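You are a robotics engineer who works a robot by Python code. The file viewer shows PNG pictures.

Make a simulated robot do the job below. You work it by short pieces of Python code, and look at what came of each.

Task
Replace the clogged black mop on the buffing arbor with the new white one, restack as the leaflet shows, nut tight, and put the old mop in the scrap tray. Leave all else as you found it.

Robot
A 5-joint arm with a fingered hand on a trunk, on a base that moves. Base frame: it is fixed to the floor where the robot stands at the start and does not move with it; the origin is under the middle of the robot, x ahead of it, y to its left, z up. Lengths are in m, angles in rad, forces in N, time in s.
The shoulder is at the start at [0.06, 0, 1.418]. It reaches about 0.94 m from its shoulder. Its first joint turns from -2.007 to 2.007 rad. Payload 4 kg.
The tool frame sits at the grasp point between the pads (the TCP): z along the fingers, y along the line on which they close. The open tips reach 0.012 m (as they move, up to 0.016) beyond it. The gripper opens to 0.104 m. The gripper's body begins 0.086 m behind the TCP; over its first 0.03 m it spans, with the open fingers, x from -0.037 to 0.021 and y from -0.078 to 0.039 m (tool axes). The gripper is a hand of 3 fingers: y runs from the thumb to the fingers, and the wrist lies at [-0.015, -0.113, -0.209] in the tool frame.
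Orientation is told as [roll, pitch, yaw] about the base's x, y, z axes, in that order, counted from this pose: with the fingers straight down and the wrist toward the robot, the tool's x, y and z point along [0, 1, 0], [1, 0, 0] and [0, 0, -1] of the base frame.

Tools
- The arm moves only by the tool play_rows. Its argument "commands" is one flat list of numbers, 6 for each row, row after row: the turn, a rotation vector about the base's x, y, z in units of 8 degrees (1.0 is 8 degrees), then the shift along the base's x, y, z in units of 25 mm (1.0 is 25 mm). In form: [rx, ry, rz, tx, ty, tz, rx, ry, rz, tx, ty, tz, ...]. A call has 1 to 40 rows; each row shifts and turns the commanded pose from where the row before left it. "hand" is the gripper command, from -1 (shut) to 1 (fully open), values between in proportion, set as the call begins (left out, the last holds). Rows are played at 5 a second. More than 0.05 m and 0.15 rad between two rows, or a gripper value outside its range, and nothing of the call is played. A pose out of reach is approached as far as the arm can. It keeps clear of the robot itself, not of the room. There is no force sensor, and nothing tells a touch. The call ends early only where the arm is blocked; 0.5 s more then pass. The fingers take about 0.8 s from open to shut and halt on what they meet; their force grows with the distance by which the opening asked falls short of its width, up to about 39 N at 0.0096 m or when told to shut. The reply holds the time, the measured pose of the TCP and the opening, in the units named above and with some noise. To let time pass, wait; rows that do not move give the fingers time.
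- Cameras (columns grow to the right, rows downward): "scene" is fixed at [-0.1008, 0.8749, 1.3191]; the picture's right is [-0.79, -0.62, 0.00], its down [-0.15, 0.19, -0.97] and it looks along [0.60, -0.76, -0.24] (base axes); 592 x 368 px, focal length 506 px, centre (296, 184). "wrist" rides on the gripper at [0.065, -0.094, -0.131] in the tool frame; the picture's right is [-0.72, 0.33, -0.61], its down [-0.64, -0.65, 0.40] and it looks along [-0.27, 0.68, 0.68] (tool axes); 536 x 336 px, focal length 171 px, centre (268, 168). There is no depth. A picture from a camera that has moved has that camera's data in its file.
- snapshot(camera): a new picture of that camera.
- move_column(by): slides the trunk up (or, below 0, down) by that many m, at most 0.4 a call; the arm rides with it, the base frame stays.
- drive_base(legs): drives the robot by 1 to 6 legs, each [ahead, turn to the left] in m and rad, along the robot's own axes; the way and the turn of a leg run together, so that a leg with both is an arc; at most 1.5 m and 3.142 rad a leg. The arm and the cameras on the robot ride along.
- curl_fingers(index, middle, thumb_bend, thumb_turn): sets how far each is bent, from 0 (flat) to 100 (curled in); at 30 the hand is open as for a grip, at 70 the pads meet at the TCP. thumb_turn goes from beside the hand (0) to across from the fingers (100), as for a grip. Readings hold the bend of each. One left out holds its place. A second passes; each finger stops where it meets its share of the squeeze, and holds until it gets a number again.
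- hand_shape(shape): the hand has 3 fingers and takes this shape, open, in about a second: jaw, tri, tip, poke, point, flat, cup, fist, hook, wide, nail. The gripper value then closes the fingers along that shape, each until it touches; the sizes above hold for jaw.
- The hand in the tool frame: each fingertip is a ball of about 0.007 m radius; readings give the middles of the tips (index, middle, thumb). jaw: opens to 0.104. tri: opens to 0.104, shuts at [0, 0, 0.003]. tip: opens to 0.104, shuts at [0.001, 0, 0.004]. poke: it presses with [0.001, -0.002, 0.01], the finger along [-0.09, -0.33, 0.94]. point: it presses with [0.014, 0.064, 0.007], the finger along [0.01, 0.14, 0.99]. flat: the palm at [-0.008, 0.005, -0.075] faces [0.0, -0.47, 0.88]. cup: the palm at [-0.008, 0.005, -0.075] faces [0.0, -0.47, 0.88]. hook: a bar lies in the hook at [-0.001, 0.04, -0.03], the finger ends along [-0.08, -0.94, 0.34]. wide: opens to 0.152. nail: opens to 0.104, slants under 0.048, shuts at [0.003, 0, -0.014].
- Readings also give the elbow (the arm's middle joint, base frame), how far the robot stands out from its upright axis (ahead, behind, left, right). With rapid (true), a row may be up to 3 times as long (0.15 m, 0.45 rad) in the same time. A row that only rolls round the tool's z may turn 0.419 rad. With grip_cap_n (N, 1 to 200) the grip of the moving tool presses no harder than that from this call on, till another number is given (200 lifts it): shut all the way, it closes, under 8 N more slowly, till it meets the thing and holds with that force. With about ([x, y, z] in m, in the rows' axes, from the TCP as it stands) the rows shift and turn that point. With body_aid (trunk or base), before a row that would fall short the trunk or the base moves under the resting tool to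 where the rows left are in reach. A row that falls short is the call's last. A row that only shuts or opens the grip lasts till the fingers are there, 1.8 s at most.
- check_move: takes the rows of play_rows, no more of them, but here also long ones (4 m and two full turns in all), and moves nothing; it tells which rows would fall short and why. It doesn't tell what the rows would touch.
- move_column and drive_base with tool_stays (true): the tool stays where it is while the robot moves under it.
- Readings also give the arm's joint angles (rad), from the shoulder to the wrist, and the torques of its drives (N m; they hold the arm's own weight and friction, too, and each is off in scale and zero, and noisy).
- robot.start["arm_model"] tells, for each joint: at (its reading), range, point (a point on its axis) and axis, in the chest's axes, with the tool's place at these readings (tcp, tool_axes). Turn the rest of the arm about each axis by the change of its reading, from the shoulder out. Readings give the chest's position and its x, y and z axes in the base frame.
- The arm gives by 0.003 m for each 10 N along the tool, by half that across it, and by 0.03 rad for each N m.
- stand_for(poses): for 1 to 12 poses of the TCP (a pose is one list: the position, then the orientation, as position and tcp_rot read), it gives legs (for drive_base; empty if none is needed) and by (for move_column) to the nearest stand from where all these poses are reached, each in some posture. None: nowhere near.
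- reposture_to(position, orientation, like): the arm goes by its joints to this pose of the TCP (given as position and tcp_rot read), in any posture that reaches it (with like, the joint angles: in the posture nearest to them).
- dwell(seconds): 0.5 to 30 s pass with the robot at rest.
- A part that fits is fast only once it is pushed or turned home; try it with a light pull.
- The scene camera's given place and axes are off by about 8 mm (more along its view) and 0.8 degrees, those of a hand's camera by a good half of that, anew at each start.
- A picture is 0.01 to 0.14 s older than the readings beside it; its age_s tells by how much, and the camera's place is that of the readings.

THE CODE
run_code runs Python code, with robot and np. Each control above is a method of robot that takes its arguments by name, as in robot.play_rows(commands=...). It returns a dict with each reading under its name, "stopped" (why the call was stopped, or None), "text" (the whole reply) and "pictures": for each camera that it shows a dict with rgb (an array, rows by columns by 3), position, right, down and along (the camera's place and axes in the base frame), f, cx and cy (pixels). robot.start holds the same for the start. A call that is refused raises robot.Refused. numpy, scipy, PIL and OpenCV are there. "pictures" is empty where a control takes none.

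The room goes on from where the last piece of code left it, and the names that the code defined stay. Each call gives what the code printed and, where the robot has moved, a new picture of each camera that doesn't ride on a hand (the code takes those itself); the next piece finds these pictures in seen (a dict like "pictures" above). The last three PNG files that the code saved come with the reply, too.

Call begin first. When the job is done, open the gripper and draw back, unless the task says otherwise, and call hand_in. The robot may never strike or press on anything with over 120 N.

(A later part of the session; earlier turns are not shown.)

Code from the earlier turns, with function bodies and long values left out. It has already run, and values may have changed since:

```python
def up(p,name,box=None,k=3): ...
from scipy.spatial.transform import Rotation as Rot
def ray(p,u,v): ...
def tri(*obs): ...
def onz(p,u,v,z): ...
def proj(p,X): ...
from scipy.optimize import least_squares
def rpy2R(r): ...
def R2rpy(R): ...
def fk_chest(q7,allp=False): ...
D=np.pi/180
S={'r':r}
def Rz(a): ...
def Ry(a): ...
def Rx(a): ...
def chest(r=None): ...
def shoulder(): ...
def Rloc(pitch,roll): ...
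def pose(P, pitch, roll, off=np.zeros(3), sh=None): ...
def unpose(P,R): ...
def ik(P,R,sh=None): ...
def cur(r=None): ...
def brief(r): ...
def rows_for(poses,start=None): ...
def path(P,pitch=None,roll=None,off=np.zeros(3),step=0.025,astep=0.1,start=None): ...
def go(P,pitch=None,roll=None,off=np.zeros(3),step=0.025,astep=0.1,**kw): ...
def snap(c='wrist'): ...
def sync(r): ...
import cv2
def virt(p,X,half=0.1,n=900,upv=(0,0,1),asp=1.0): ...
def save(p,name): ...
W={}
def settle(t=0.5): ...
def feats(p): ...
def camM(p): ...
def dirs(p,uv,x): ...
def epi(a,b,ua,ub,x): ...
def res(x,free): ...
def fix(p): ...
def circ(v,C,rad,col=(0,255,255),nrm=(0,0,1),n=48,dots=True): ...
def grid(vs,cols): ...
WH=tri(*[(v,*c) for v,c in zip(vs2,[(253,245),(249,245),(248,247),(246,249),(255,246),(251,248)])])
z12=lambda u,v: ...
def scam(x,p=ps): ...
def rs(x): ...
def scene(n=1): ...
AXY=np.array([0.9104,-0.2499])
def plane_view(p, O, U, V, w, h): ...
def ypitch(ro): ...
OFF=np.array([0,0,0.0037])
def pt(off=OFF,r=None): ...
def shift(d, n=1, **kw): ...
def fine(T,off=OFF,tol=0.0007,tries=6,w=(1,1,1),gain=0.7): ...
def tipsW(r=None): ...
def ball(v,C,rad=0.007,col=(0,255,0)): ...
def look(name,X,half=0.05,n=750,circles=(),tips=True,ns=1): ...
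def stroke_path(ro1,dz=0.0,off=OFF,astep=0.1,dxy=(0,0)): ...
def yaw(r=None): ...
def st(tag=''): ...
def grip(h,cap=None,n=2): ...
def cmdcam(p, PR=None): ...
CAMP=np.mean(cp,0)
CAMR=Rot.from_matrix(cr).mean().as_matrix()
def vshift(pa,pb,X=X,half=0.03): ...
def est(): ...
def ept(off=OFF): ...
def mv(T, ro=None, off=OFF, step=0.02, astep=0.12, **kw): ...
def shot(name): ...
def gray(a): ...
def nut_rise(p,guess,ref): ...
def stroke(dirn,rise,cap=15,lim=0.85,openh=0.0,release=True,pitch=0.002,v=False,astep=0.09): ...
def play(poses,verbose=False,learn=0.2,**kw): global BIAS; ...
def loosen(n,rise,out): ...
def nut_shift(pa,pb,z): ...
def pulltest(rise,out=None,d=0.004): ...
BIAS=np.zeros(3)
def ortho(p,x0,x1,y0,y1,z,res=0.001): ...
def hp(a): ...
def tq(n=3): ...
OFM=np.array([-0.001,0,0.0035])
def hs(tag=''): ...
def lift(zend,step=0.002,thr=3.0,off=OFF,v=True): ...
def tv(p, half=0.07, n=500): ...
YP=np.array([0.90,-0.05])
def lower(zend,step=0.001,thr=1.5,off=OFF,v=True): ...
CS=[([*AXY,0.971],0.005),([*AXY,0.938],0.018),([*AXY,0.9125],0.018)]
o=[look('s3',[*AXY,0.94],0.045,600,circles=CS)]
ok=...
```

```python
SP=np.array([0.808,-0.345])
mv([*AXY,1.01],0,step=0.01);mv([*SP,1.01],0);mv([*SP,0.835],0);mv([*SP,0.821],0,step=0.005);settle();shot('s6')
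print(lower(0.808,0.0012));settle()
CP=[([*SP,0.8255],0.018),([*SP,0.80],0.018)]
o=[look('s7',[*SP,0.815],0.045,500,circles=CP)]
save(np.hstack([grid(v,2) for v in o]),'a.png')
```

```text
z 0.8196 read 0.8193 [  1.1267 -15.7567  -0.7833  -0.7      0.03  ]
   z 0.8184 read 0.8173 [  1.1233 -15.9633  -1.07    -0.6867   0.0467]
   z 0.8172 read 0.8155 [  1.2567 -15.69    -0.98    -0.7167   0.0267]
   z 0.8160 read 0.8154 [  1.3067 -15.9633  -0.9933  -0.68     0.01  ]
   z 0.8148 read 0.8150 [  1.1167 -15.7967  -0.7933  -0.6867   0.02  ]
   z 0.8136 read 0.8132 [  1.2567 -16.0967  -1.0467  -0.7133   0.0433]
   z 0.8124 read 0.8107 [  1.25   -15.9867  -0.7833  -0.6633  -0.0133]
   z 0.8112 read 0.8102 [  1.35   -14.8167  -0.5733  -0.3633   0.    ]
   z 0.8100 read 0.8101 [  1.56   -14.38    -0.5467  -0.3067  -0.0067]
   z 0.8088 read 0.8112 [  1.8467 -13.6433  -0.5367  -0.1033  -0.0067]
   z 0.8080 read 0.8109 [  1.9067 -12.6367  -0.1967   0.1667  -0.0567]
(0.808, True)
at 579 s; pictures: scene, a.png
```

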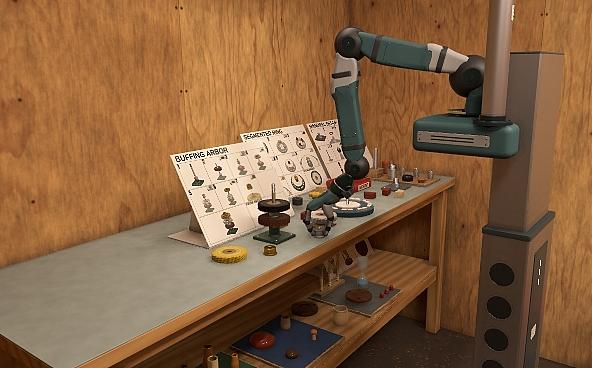

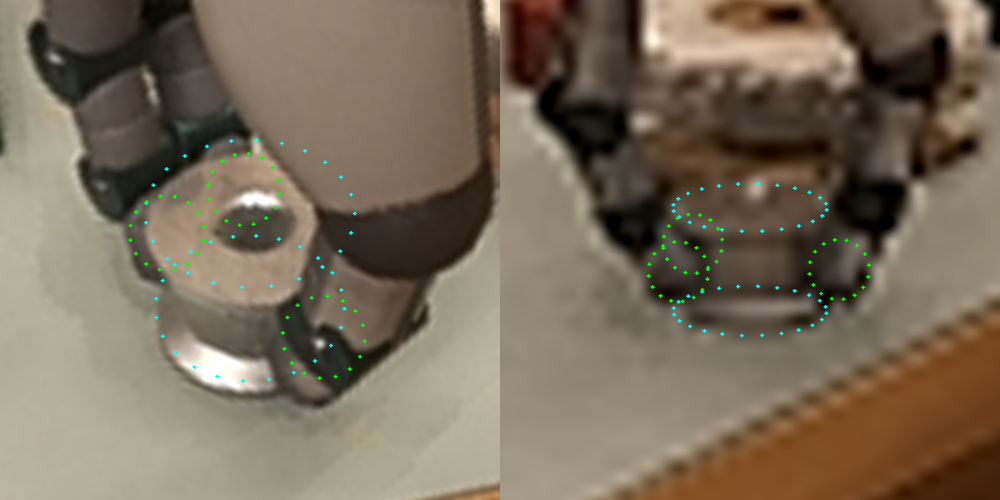

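```python
mv([*SP,0.8108],learn=0);grip(0.1,None,3);mv([*SP,0.85],step=0.01);settle()
o=[look('s8',[*SP,0.815],0.07,500,circles=CP)]
mv([*SP,1.03],step=0.03);S['r']=robot.hand_shape(shape='wide');grip(0.62,None,2)
mv([*AXY,1.03],0,OFM);mv([*AXY,0.99],0,OFM,step=0.01);mv([*AXY,0.96],0,OFM,step=0.01);mv([*AXY,0.925],0,OFM,step=0.008);settle()
CB=[([*AXY,0.971],0.005),([*AXY,0.9125],0.05)]
o.append(look('b0',[*AXY,0.94],0.07,500,circles=CB))
print(lower(0.905,0.004,off=OFM));settle()
o.append(look('b1',[*AXY,0.94],0.07,500,circles=CB))
save(np.hstack([grid(v,1) for v in o]),'a.png');print(BIAS*1000)
```

```text
z 0.9212 read 0.9213 [  1.2767 -17.6233  -4.36    -0.6567   0.02  ]
   z 0.9172 read 0.9175 [  1.29   -17.78    -4.27    -0.7067   0.03  ]
   z 0.9132 read 0.9136 [  1.2233 -17.6767  -4.19    -0.6667   0.0267]
   z 0.9092 read 0.9076 [  1.49   -17.9333  -4.1033  -0.6533   0.0167]
   z 0.9052 read 0.9057 [  1.2433 -17.6133  -4.06    -0.6767   0.0567]
   z 0.9050 read 0.9057 [  1.2867 -17.6533  -4.12    -0.6533   0.0233]
(0.905, False)
[-1.81   -0.0069 -0.2205]
at 600 s; pictures: scene, a.png
```

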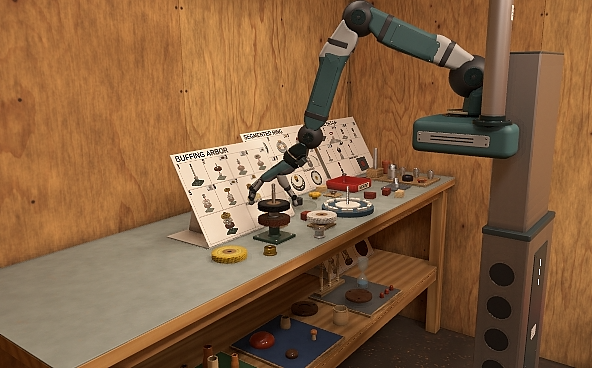

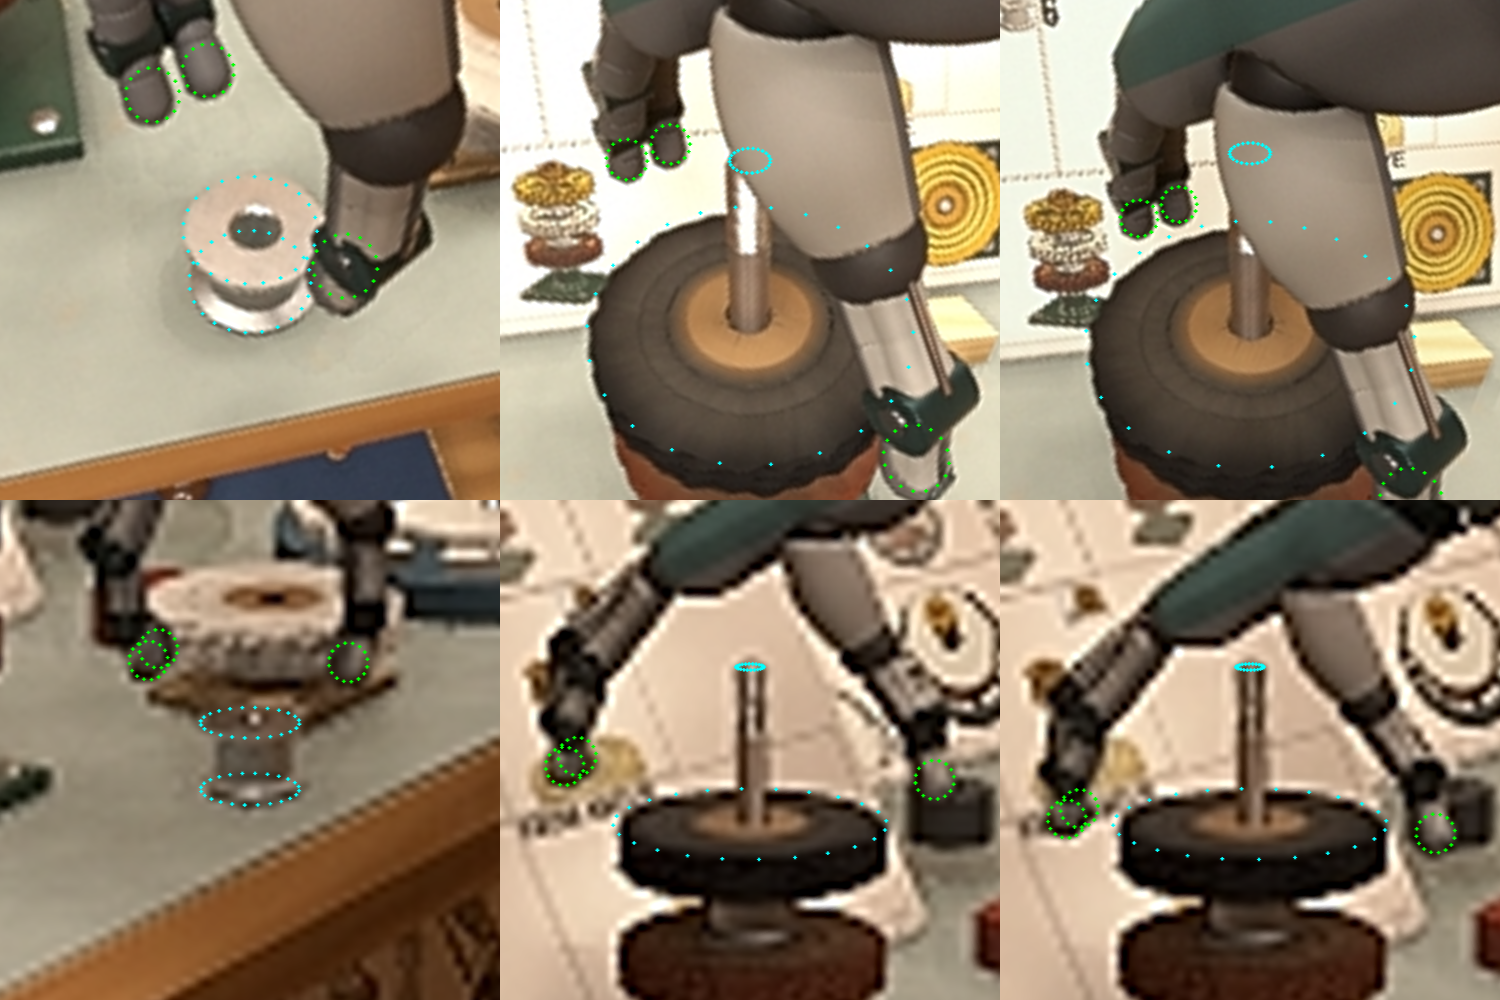

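```python
mv([*AXY,0.9042],0,OFM)
grip(0.42,12,2);hs('near');grip(-1,12,4);hs('grip');settle()
o=[look('b2',[*AXY,0.93],0.07,600,circles=CB)]
z,ok=lift(0.9042+0.035,0.005,off=OFM);settle();o.append(look('b3',[*AXY,0.95],0.07,600,circles=CB))
if ok:
    z,ok=lift(0.9042+0.09,0.0055,off=OFM);settle();o.append(look('b4',[*AXY,0.985],0.07,600,circles=CB));hs('up')
save(np.hstack([grid(v,1) for v in o]),'a.png')
```

```text
near w 0.107 tips [[6.9, 59.5, 1.9], [-10.2, 61.6, 2.6], [0.2, -61.2, 1.5]] tq [  1.2467 -17.56    -4.2533  -0.6567   0.03  ]
grip w 0.0966 tips [[5.5, 55.0, 3.3], [-11.2, 53.2, 3.3], [-0.2, -59.8, 2.0]] tq [  1.3    -16.51    -3.4867  -0.4067   0.0167]
   z 0.9091 read 0.9077 [  1.36 -18.03  -4.22  -0.61   0.04]
   z 0.9141 read 0.9132 [  1.575 -17.44   -3.955  -0.485   0.02 ]
   z 0.9191 read 0.9183 [  1.985 -17.48   -3.635  -0.255  -0.035]
   z 0.9241 read 0.9232 [  1.735 -17.275  -4.165  -0.485   0.015]
   z 0.9291 read 0.9291 [  1.21  -18.01   -4.275  -0.685   0.05 ]
   z 0.9341 read 0.9343 [  1.02  -17.2    -4.655  -0.645   0.01 ]
   z 0.9391 read 0.9382 [  1.33  -17.065  -4.735  -0.635   0.02 ]
   z 0.9392 read 0.9381 [  1.365 -17.5    -4.48   -0.71    0.045]
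   z 0.9447 read 0.9442 [  1.82  -17.055  -4.23   -0.43   -0.015]
   z 0.9502 read 0.9498 [  1.655 -16.74   -4.08   -0.51    0.045]
   z 0.9557 read 0.9538 [  1.87  -16.76   -3.925  -0.325  -0.045]
   z 0.9612 read 0.9600 [  1.085 -16.595  -3.97   -0.185   0.03 ]
   z 0.9667 read 0.9671 [  1.175 -16.875  -3.615  -0.195   0.02 ]
   z 0.9722 read 0.9730 [  0.77  -17.025  -4.155  -0.025   0.04 ]
   z 0.9777 read 0.9775 [  1.05  -16.795  -3.86   -0.19    0.03 ]
   z 0.9832 read 0.9835 [  1.265 -16.63   -5.365  -0.66    0.04 ]
   z 0.9887 read 0.9891 [  1.445 -16.76   -5.1    -0.72    0.055]
   z 0.9942 read 0.9952 [  1.205 -16.69   -4.925  -0.645   0.01 ]
up w 0.0947 tips [[4.9, 54.5, 4.6], [-11.6, 50.8, 4.2], [-0.6, -58.7, 2.2]] tq [  1.23   -16.5867  -5.15    -0.7033   0.0167]
at 625 s; pictures: scene, a.png
```

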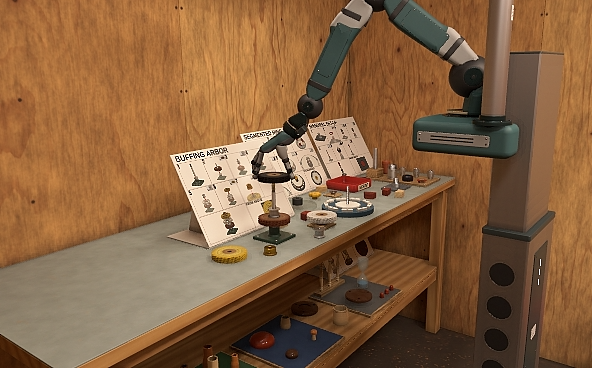

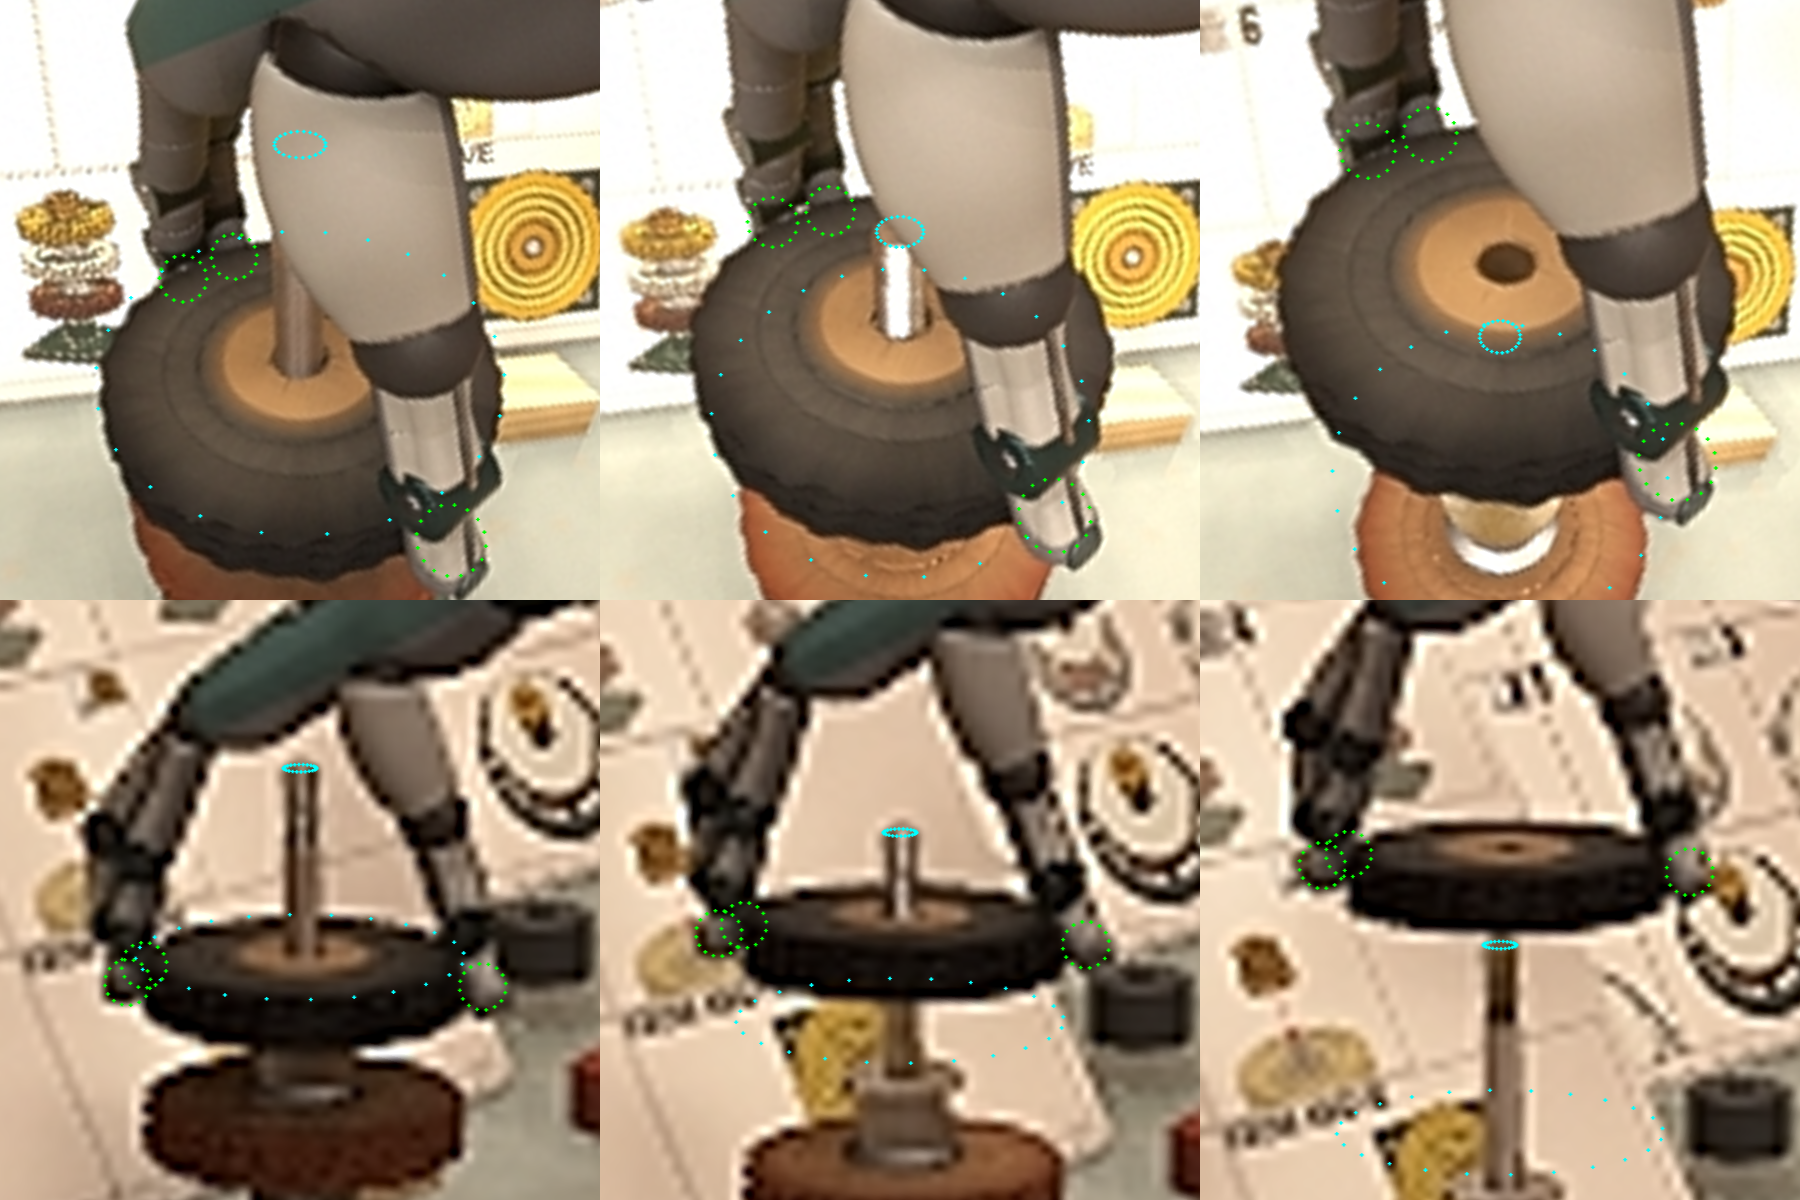

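```python
BP=np.array([0.84,0.065])
mv([*AXY,1.012],0,OFM,step=0.006);mv([0.87,-0.1,1.012],0,OFM,step=0.018);mv([*BP,0.96],0,OFM,step=0.018);mv([*BP,0.83],0,OFM,step=0.018);mv([*BP,0.819],0,OFM,step=0.005);settle();shot('b5');hs()
print(lower(0.808,0.0012,thr=1.0,off=OFM));settle()
o=look('b6',[*BP,0.815],0.07,500,circles=[([*BP,0.817],0.05)]);save(grid(o,2),'a.png')
```

```text
w 0.0975 tips [[5.6, 54.3, 3.8], [-11.6, 50.8, 4.2], [0.4, -59.0, 2.4]] tq [  1.1    -22.4467  -6.9067  -0.7267   0.0467]
   z 0.8178 read 0.8178 [  1.07   -22.3467  -6.8567  -0.6967   0.0367]
   z 0.8166 read 0.8164 [  1.34   -22.46    -6.9233  -0.76     0.04  ]
   z 0.8154 read 0.8142 [  1.2633 -22.3067  -6.9267  -0.7633   0.0267]
   z 0.8142 read 0.8137 [  1.2633 -22.8633  -6.83    -0.7333   0.0467]
   z 0.8130 read 0.8136 [  1.2333 -22.2333  -6.7667  -0.6433   0.04  ]
   z 0.8118 read 0.8112 [  1.1567 -22.4567  -6.8867  -0.7      0.0567]
   z 0.8106 read 0.8109 [  0.96   -21.8333  -6.72    -0.6267   0.0633]
   z 0.8094 read 0.8101 [  1.4067 -20.41    -5.6567  -0.3733  -0.02  ]
(np.float64(0.8093800000000001), True)
at 645 s; pictures: scene, a.png
```

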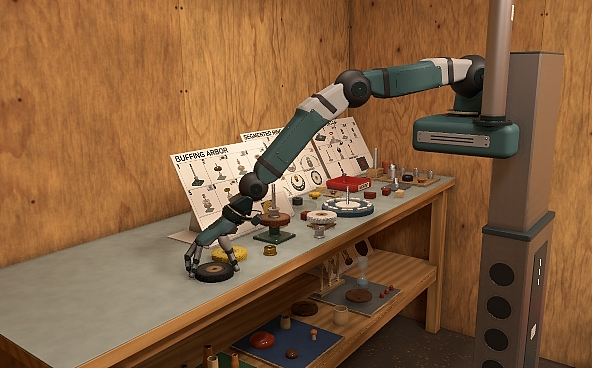

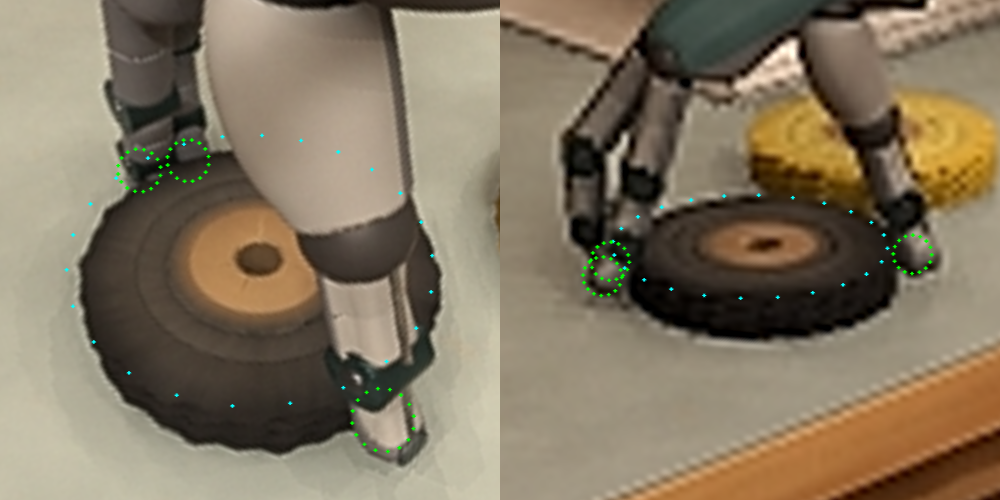

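```python
grip(0.62,None,3);mv([*BP,0.85],0,OFM,step=0.01);settle();shot('b7');mv([0.85,0.0,1.03],0,OFM,step=0.03)
WP=WH[0][:2].copy()
mv([0.87,-0.25,1.03],0,OFM,step=0.03);mv([*WP,1.02],0,OFM,step=0.03);mv([*WP,0.93],0,OFM);mv([*WP,0.89],0,OFM,step=0.01);mv([*WP,0.87],0,OFM,step=0.01);settle()
CW=[([*WP,0.8378],0.05),([*WP,0.8378],0.0065)]
o=look('wh0',[*WP,0.835],0.1,700,circles=CW);save(grid(o,2),'a.png');print(BIAS*1000,tipsW())
oo=[]
for z in (0.80,0.825):
    oo.append(np.hstack([cv2.resize(ortho(W[n],0.78,1.02,-0.56,-0.32,z),(480,480),interpolation=cv2.INTER_CUBIC)[:480,:480] for n in ('c0','c3','c7','w3')]))
save(np.vstack(oo),'b.png')
```

```text
[-2.4868  0.0503 -0.9605] [array([ 0.9338, -0.4256,  0.8748]), array([ 0.9376, -0.4432,  0.8755]), array([ 0.799 , -0.4509,  0.8768])]
at 659 s; pictures: scene, a.png, b.png
```

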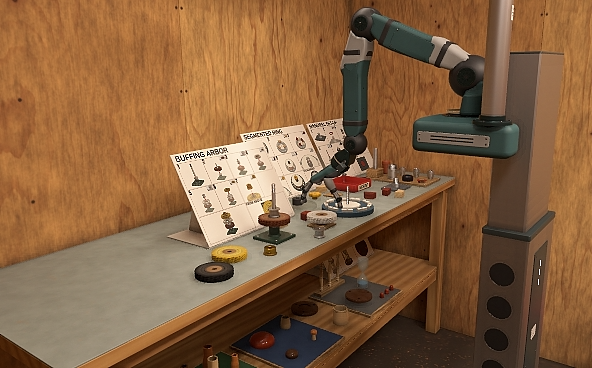

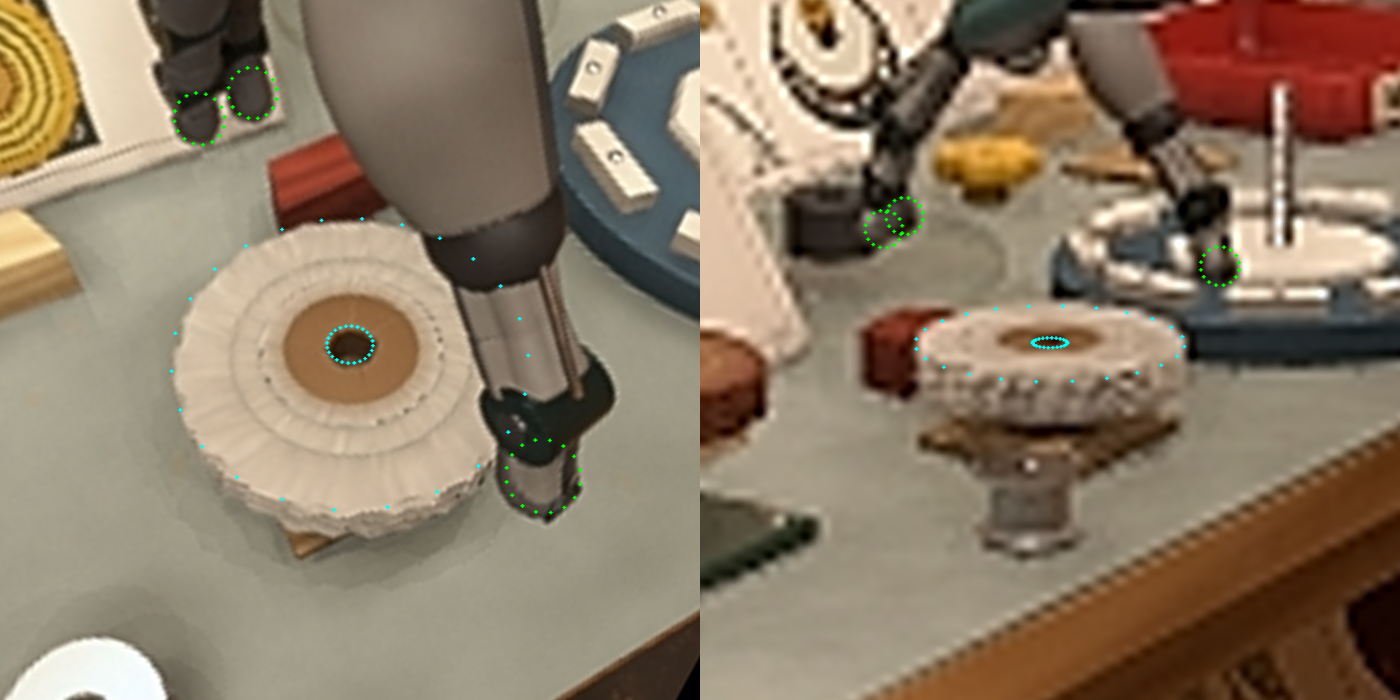

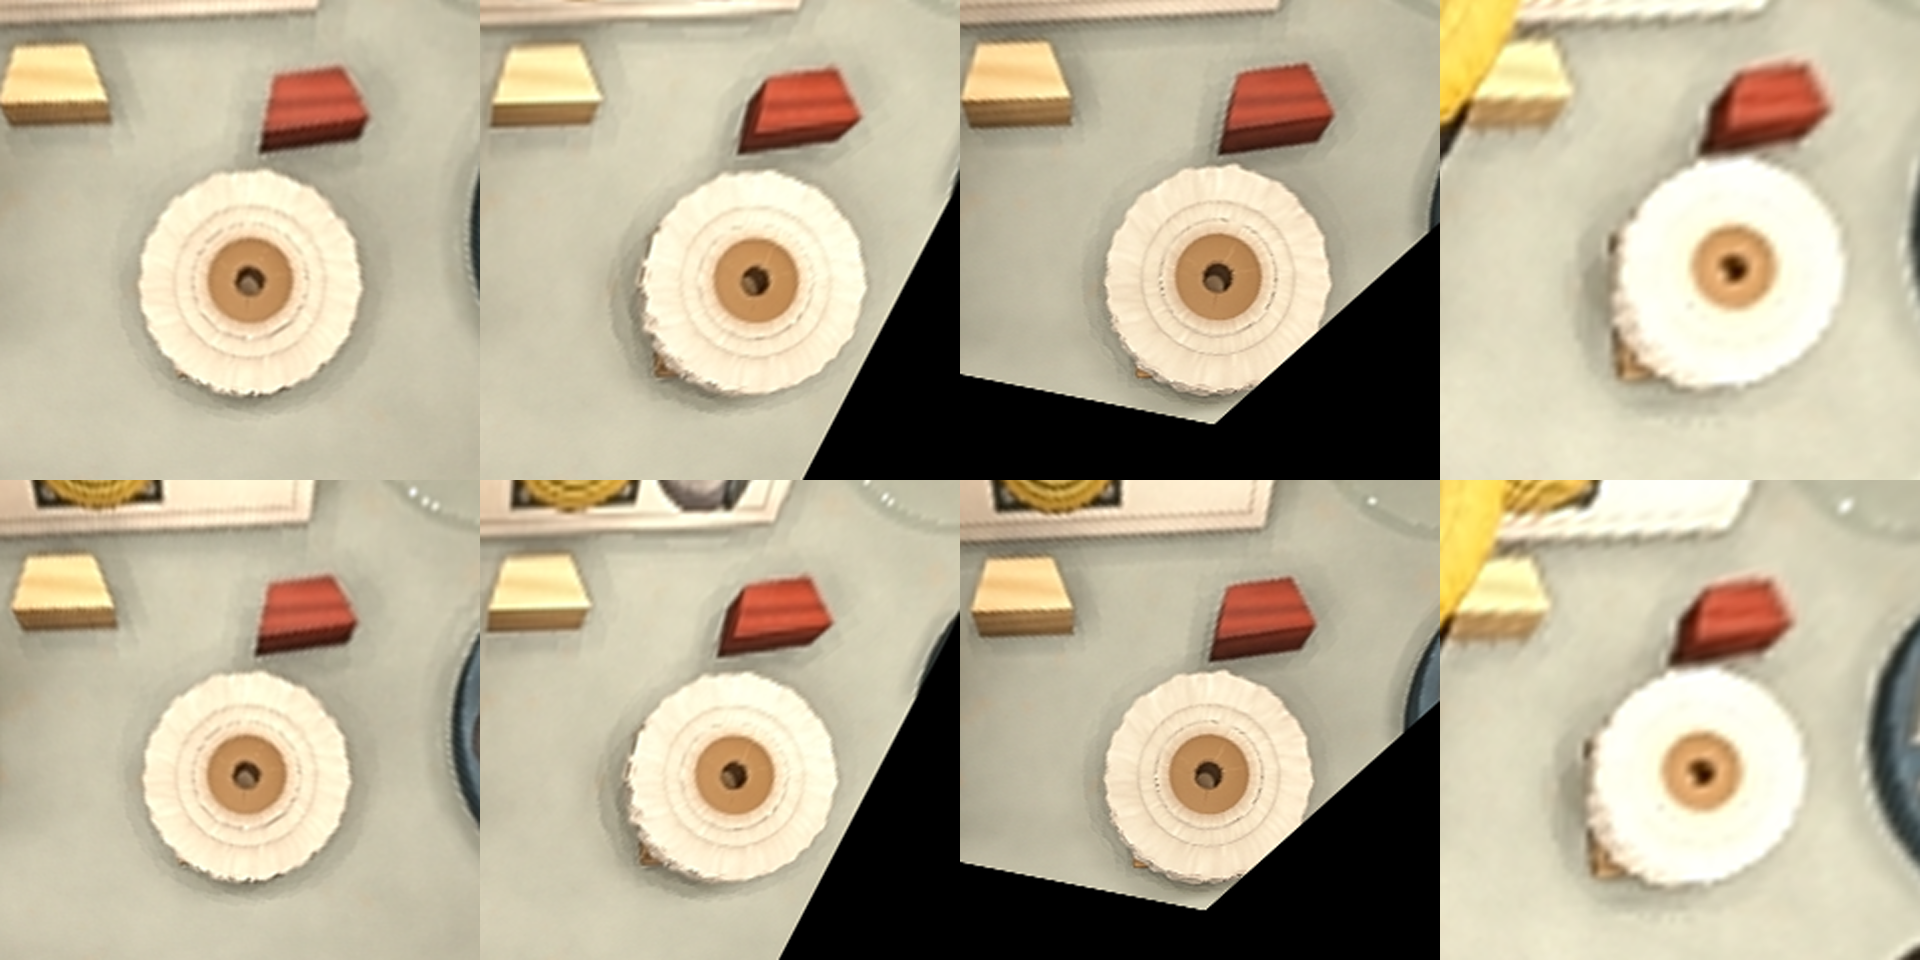

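```python
grip(0.55,None,2)
mv([*WP,0.845],0,OFM,step=0.008);mv([*WP,0.8298],0,OFM,step=0.004);settle();hs('open')
o=[look('wh1',[*WP,0.835],0.07,600,circles=CW)]
grip(0.42,12,2);grip(-1,12,4);hs('grip');settle();o.append(look('wh2',[*WP,0.835],0.07,600,circles=CW))
z,ok=lift(0.8298+0.025,0.005,off=OFM);settle();o.append(look('wh3',[*WP,0.85],0.07,600,circles=CW));hs('up')
save(np.hstack([grid(v,1) for v in o]),'a.png')
```

```text
open w 0.1153 tips [[5.9, 66.2, -1.7], [-10.8, 66.1, 0.3], [0.2, -67.0, -2.1]] tq [  1.17   -16.15    -1.55    -0.6367  -0.0033]
grip w 0.0922 tips [[5.6, 53.1, 4.2], [-11.3, 52.3, 4.3], [0.5, -58.0, 2.2]] tq [  1.29   -15.9333  -1.6233  -0.7033   0.0267]
   z 0.8349 read 0.8352 [  1.03  -16.14   -1.545  -0.705   0.06 ]
   z 0.8399 read 0.8411 [  1.19  -16.275  -1.935  -0.715   0.025]
   z 0.8449 read 0.8464 [  1.475 -15.94   -1.665  -0.67    0.05 ]
   z 0.8499 read 0.8504 [  1.17  -16.45   -1.73   -0.64    0.045]
   z 0.8548 read 0.8556 [  1.18  -16.035  -1.915  -0.645   0.025]
up w 0.0947 tips [[5.6, 53.1, 4.2], [-11.3, 52.3, 4.3], [1.2, -59.2, 2.0]] tq [  1.3267 -16.1567  -1.8933  -0.7167   0.03  ]
at 674 s; pictures: scene, a.png
```

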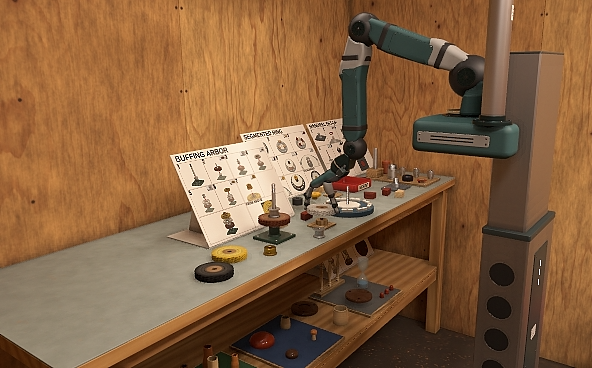

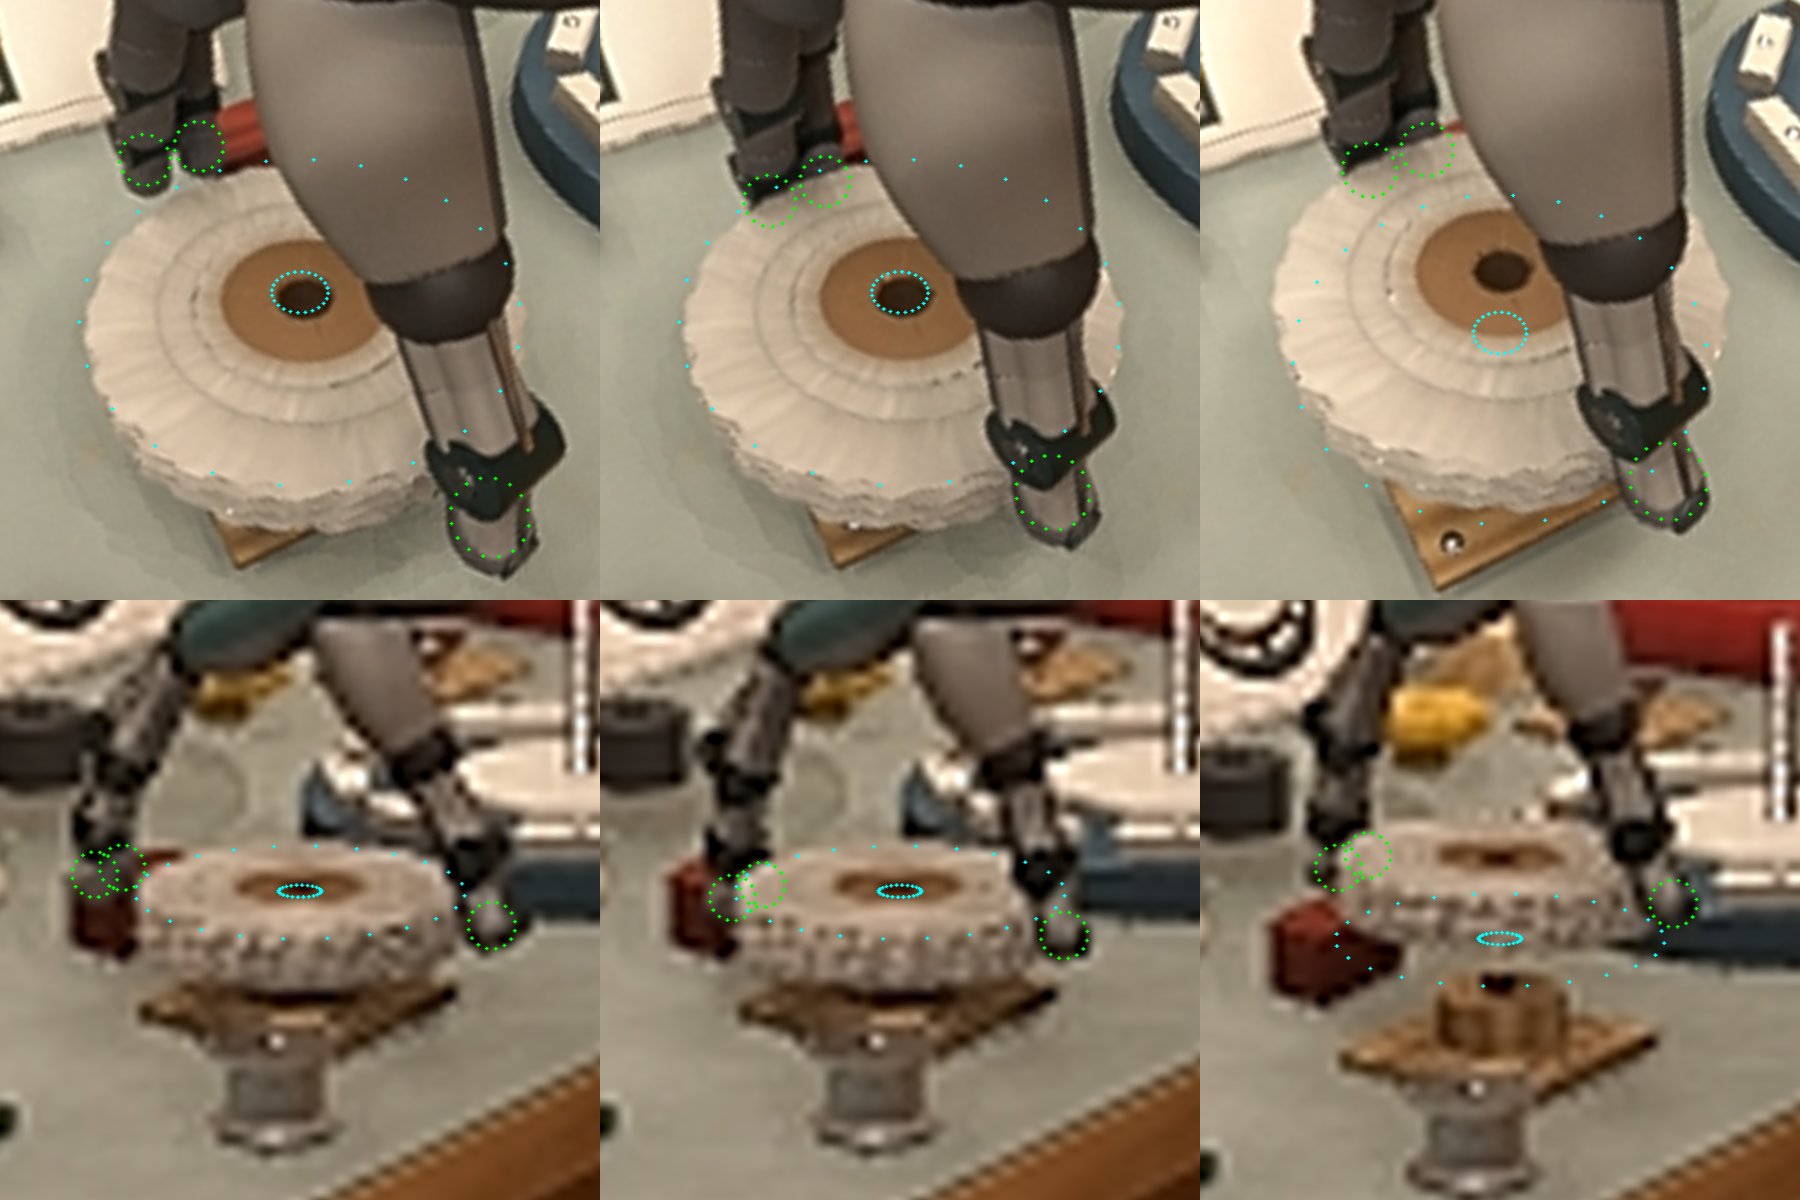

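```python
from scipy.ndimage import map_coordinates
mv([*WP,1.01],0,OFM,step=0.018);mv([*AXY,1.01],0,OFM,step=0.018)
for z in (1.005,1.0,0.995): mv([*AXY,z],0,OFM,step=0.005)
settle();o=[look('wh4',[*AXY,0.985],0.07,700,circles=[([*AXY,0.971],0.005),([*AXY,1.003],0.0065),([*AXY,1.003],0.05)],ns=3)];hs()
TC=dict(position=CAMP,right=CAMR[:,0],down=CAMR[:,1],along=CAMR[:,2],f=170.6,cx=268.,cy=168.)
def projN(p,X):
    r=X-p['position'];z=r@p['along'];return np.c_[p['cx']+p['f']*(r@p['right'])/z,p['cy']+p['f']*(r@p['down'])/z]
def samp(img,uv): return map_coordinates(img,[uv[:,1]-.5,uv[:,0]-.5],order=3,mode='nearest')
def ring_edges(p,cam,C,rad,chan,angs,span=0.003,sign=1,Rm=np.eye(3)):
    # sub-pixel edge points along radial lines of a circle that lies square to the frame's z
    img=chan(p['rgb'].astype(float));out=[];rs_=np.linspace(rad-span,rad+span,41)
    for a in angs:
        Xs=C+np.c_[rs_*np.cos(a),rs_*np.sin(a),0*rs_]@Rm.T;uv=projN(cam,Xs);g=np.gradient(samp(img,uv))*sign
        i=np.argmax(g);lo,hi=max(0,i-8),min(41,i+9);w_=np.clip(g[lo:hi]-0.3*g[i],0,None)
        if 1<i<39 and w_.sum()>0: out.append((uv[lo:hi]*w_[:,None]).sum(0)/w_.sum())
    return np.array(out)
def fit_ring(uv,cam,z,C0,rad0):
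    Xs=np.array([onz(cam,u,v,z) for u,v in uv])
    s=least_squares(lambda x:np.hypot(Xs[:,0]-x[0],Xs[:,1]-x[1])-x[2],[C0[0],C0[1],rad0],loss='soft_l1',f_scale=0.0002);return s.x,np.std(s.fun)
lum=lambda a:a.mean(-1)
ALL=np.linspace(0,2*np.pi,48,endpoint=False)
def hole(p,z,C=(-0.001,0),rad=0.0065,angs=ALL):
    C=np.array([*C,z])
    for it in range(3):
        uv=ring_edges(p,TC,C,rad,lum,angs,0.0028);x,e=fit_ring(uv,TC,z,C,rad);C=np.array([x[0],x[1],z])
    return x*1000,round(e*1000,2)
for n,z in [('wh1',-0.0045),('wh2',-0.0045),('wh3',-0.0045),('wh4',-0.0045),('y3',-0.003),('y4',-0.003),('b4',-0.0048)]: print(n,hole(W[n],z))
def align(pa,pb,C,rmax=0.044,zfun=None):
    # rigid motion (tool frame) of a disc face between two wrist pictures
    g=np.arange(-rmax,rmax,0.0008);X,Y=np.meshgrid(g,g);k=np.hypot(X,Y)<rmax;Q=np.c_[X[k],Y[k],0*X[k]]
    uv=projN(TC,Q+C);m=cv2.erode(MM,np.ones((7,7),np.uint8));k=m[uv[:,1].astype(int),uv[:,0].astype(int)]>0;Q=Q[k];uv=uv[k]
    x=np.zeros(6)
    for sg in (2.0,1.0,0.6):
        def pre(p):
            a=np.log(lum(p['rgb'].astype(np.float32))+20);mm=(MM>0).astype(np.float32)
            return cv2.GaussianBlur(a*mm,(0,0),sg)/(cv2.GaussianBlur(mm,(0,0),sg)+1e-6)-cv2.GaussianBlur(a*mm,(0,0),sg*3)/(cv2.GaussianBlur(mm,(0,0),sg*3)+1e-6)
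        A,B=pre(pa),pre(pb);ta=samp(A,uv)
        from scipy.ndimage import spline_filter
        Bs=spline_filter(B)
        def f(x):
            u=projN(TC,Rot.from_rotvec(x[:3]*0.02).apply(Q)+C+x[3:]*0.001);return map_coordinates(Bs,[u[:,1]-.5,u[:,0]-.5],order=3,prefilter=False)-ta
        s=least_squares(f,x,loss='soft_l1',f_scale=0.02,diff_step=None);x=s.x
    return x[:3]*0.02/D,x[3:],np.std(s.fun)/np.std(ta)
MM=np.full((336,536),255,np.uint8)
cv2.fillPoly(MM,[np.array([(292,170),(310,160),(330,150),(536,150),(536,336),(225,336),(228,245),(245,220),(268,205),(274,195),(282,180)])],0)
Cw=np.array([-0.001,0,-0.0045])
for n in ('wh2','wh3','wh4'): print(n,align(W['wh1'],W[n],Cw))
im=W['wh4']['rgb'].copy();im[MM==0]//=2;up(im,'b.png',(180,130,360,290),6)
save(grid(o[0],2),'a.png')
```

```text
w 0.0945 tips [[5.6, 53.1, 4.2], [-11.3, 52.3, 4.3], [-0.5, -58.0, 2.1]] tq [  1.06   -16.7633  -5.16    -0.72     0.0667]
wh1 (array([-0.6773, -2.8694,  6.3065]), np.float64(0.31))
wh2 (array([-0.8013, -2.2397,  6.336 ]), np.float64(0.29))
wh3 (array([-0.0643, -2.9286,  6.2776]), np.float64(0.26))
wh4 (array([-0.216 , -3.0221,  6.2488]), np.float64(0.14))
y3 (array([ 0.2198, -0.9558,  6.223 ]), np.float64(0.16))
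y4 (array([ 0.4139, -1.0347,  6.1911]), np.float64(0.2))
b4 (array([ 0.2079, -4.5704,  6.1716]), np.float64(0.17))
wh2 (array([ 0.6978, -0.1933,  0.7546]), array([ 0.043 ,  0.4388, -0.2189]), np.float64(0.369413027506578))
wh3 (array([0.3836, 1.842 , 1.0559]), array([ 0.7423, -0.5073, -0.369 ]), np.float64(0.37521427263838014))
wh4 (array([0.5746, 1.946 , 0.7338]), array([ 0.6677, -0.9132, -0.6749]), np.float64(0.3954341823888454))
at 682 s; pictures: scene, b.png, a.png
```

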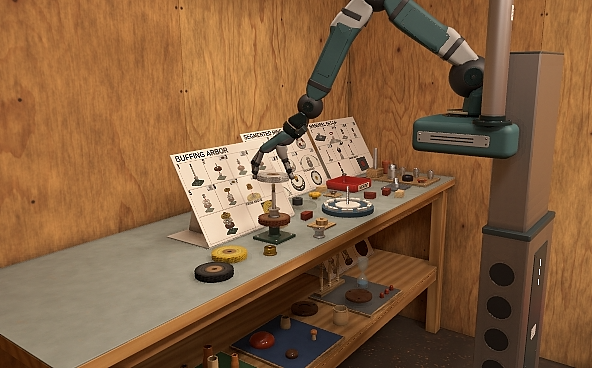

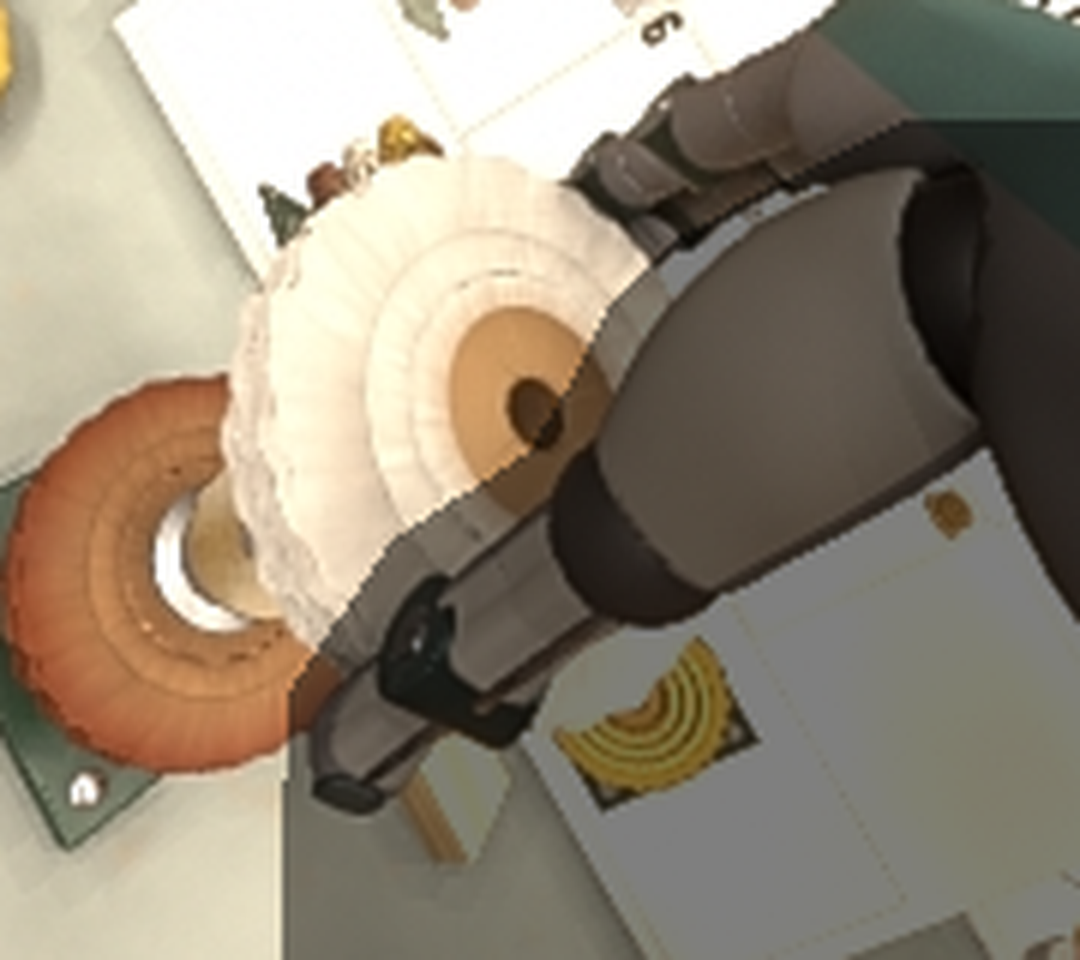

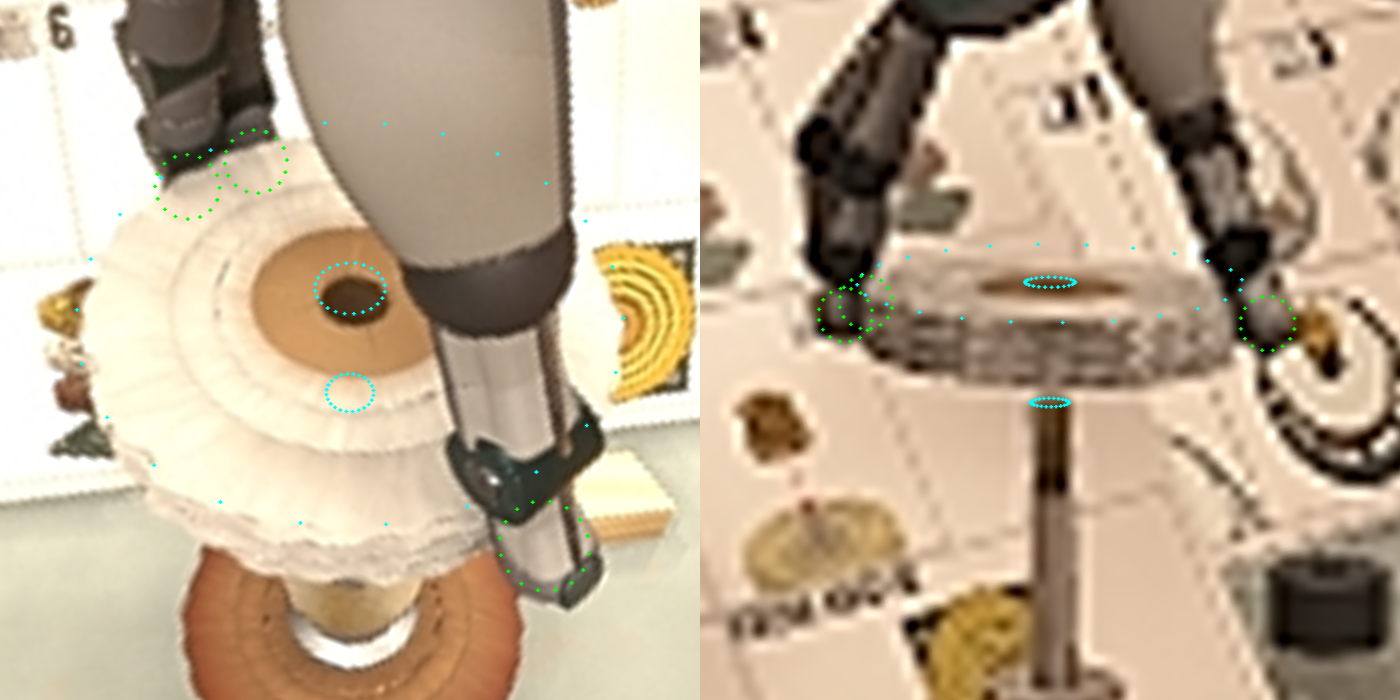

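```python
def vline(v,xy,z0=0.86,z1=1.1,col=(255,0,255),dz=0.004,side=0.0):
    rt=v['right']
    for z in np.arange(z0,z1,dz):
        for sd in ([0] if not side else [-side,side]):
            q=proj(v,np.array([*xy,z])+rt*sd);cv2.circle(v['rgb'],(int(round((q[0]-.5)*16)),int(round((q[1]-.5)*16))),18,col,-1,cv2.LINE_AA,4)
def alignview(name,zc,half=0.05,n=900,sides=(0.006,),ns=3,asp=0.7):
    w=shot(name);s=scene(ns);W[name+'s']=s;vs=[virt(w,[*AXY,zc],half,n,asp=asp),virt(s,[*AXY,zc],half*1.4,n,asp=asp*1.2)]
    for v in vs:
        for sd in sides: vline(v,AXY,side=sd)
    return vs
OW=np.array([-0.002,0.0,0.0035])
mv([*AXY,1.03],0,OW,step=0.01);mv([*AXY,1.065],0,OW,step=0.01);mv([*AXY,1.06],0,OW,step=0.01);settle()
vs=alignview('wh5',1.01,0.055,1000,sides=(0.006,0.019));save(np.hstack([v['rgb'] for v in vs]),'a.png');print(BIAS*1000)
```

```text
[-1.5052  1.0145 -1.9205]
at 685 s; pictures: scene, a.png
```

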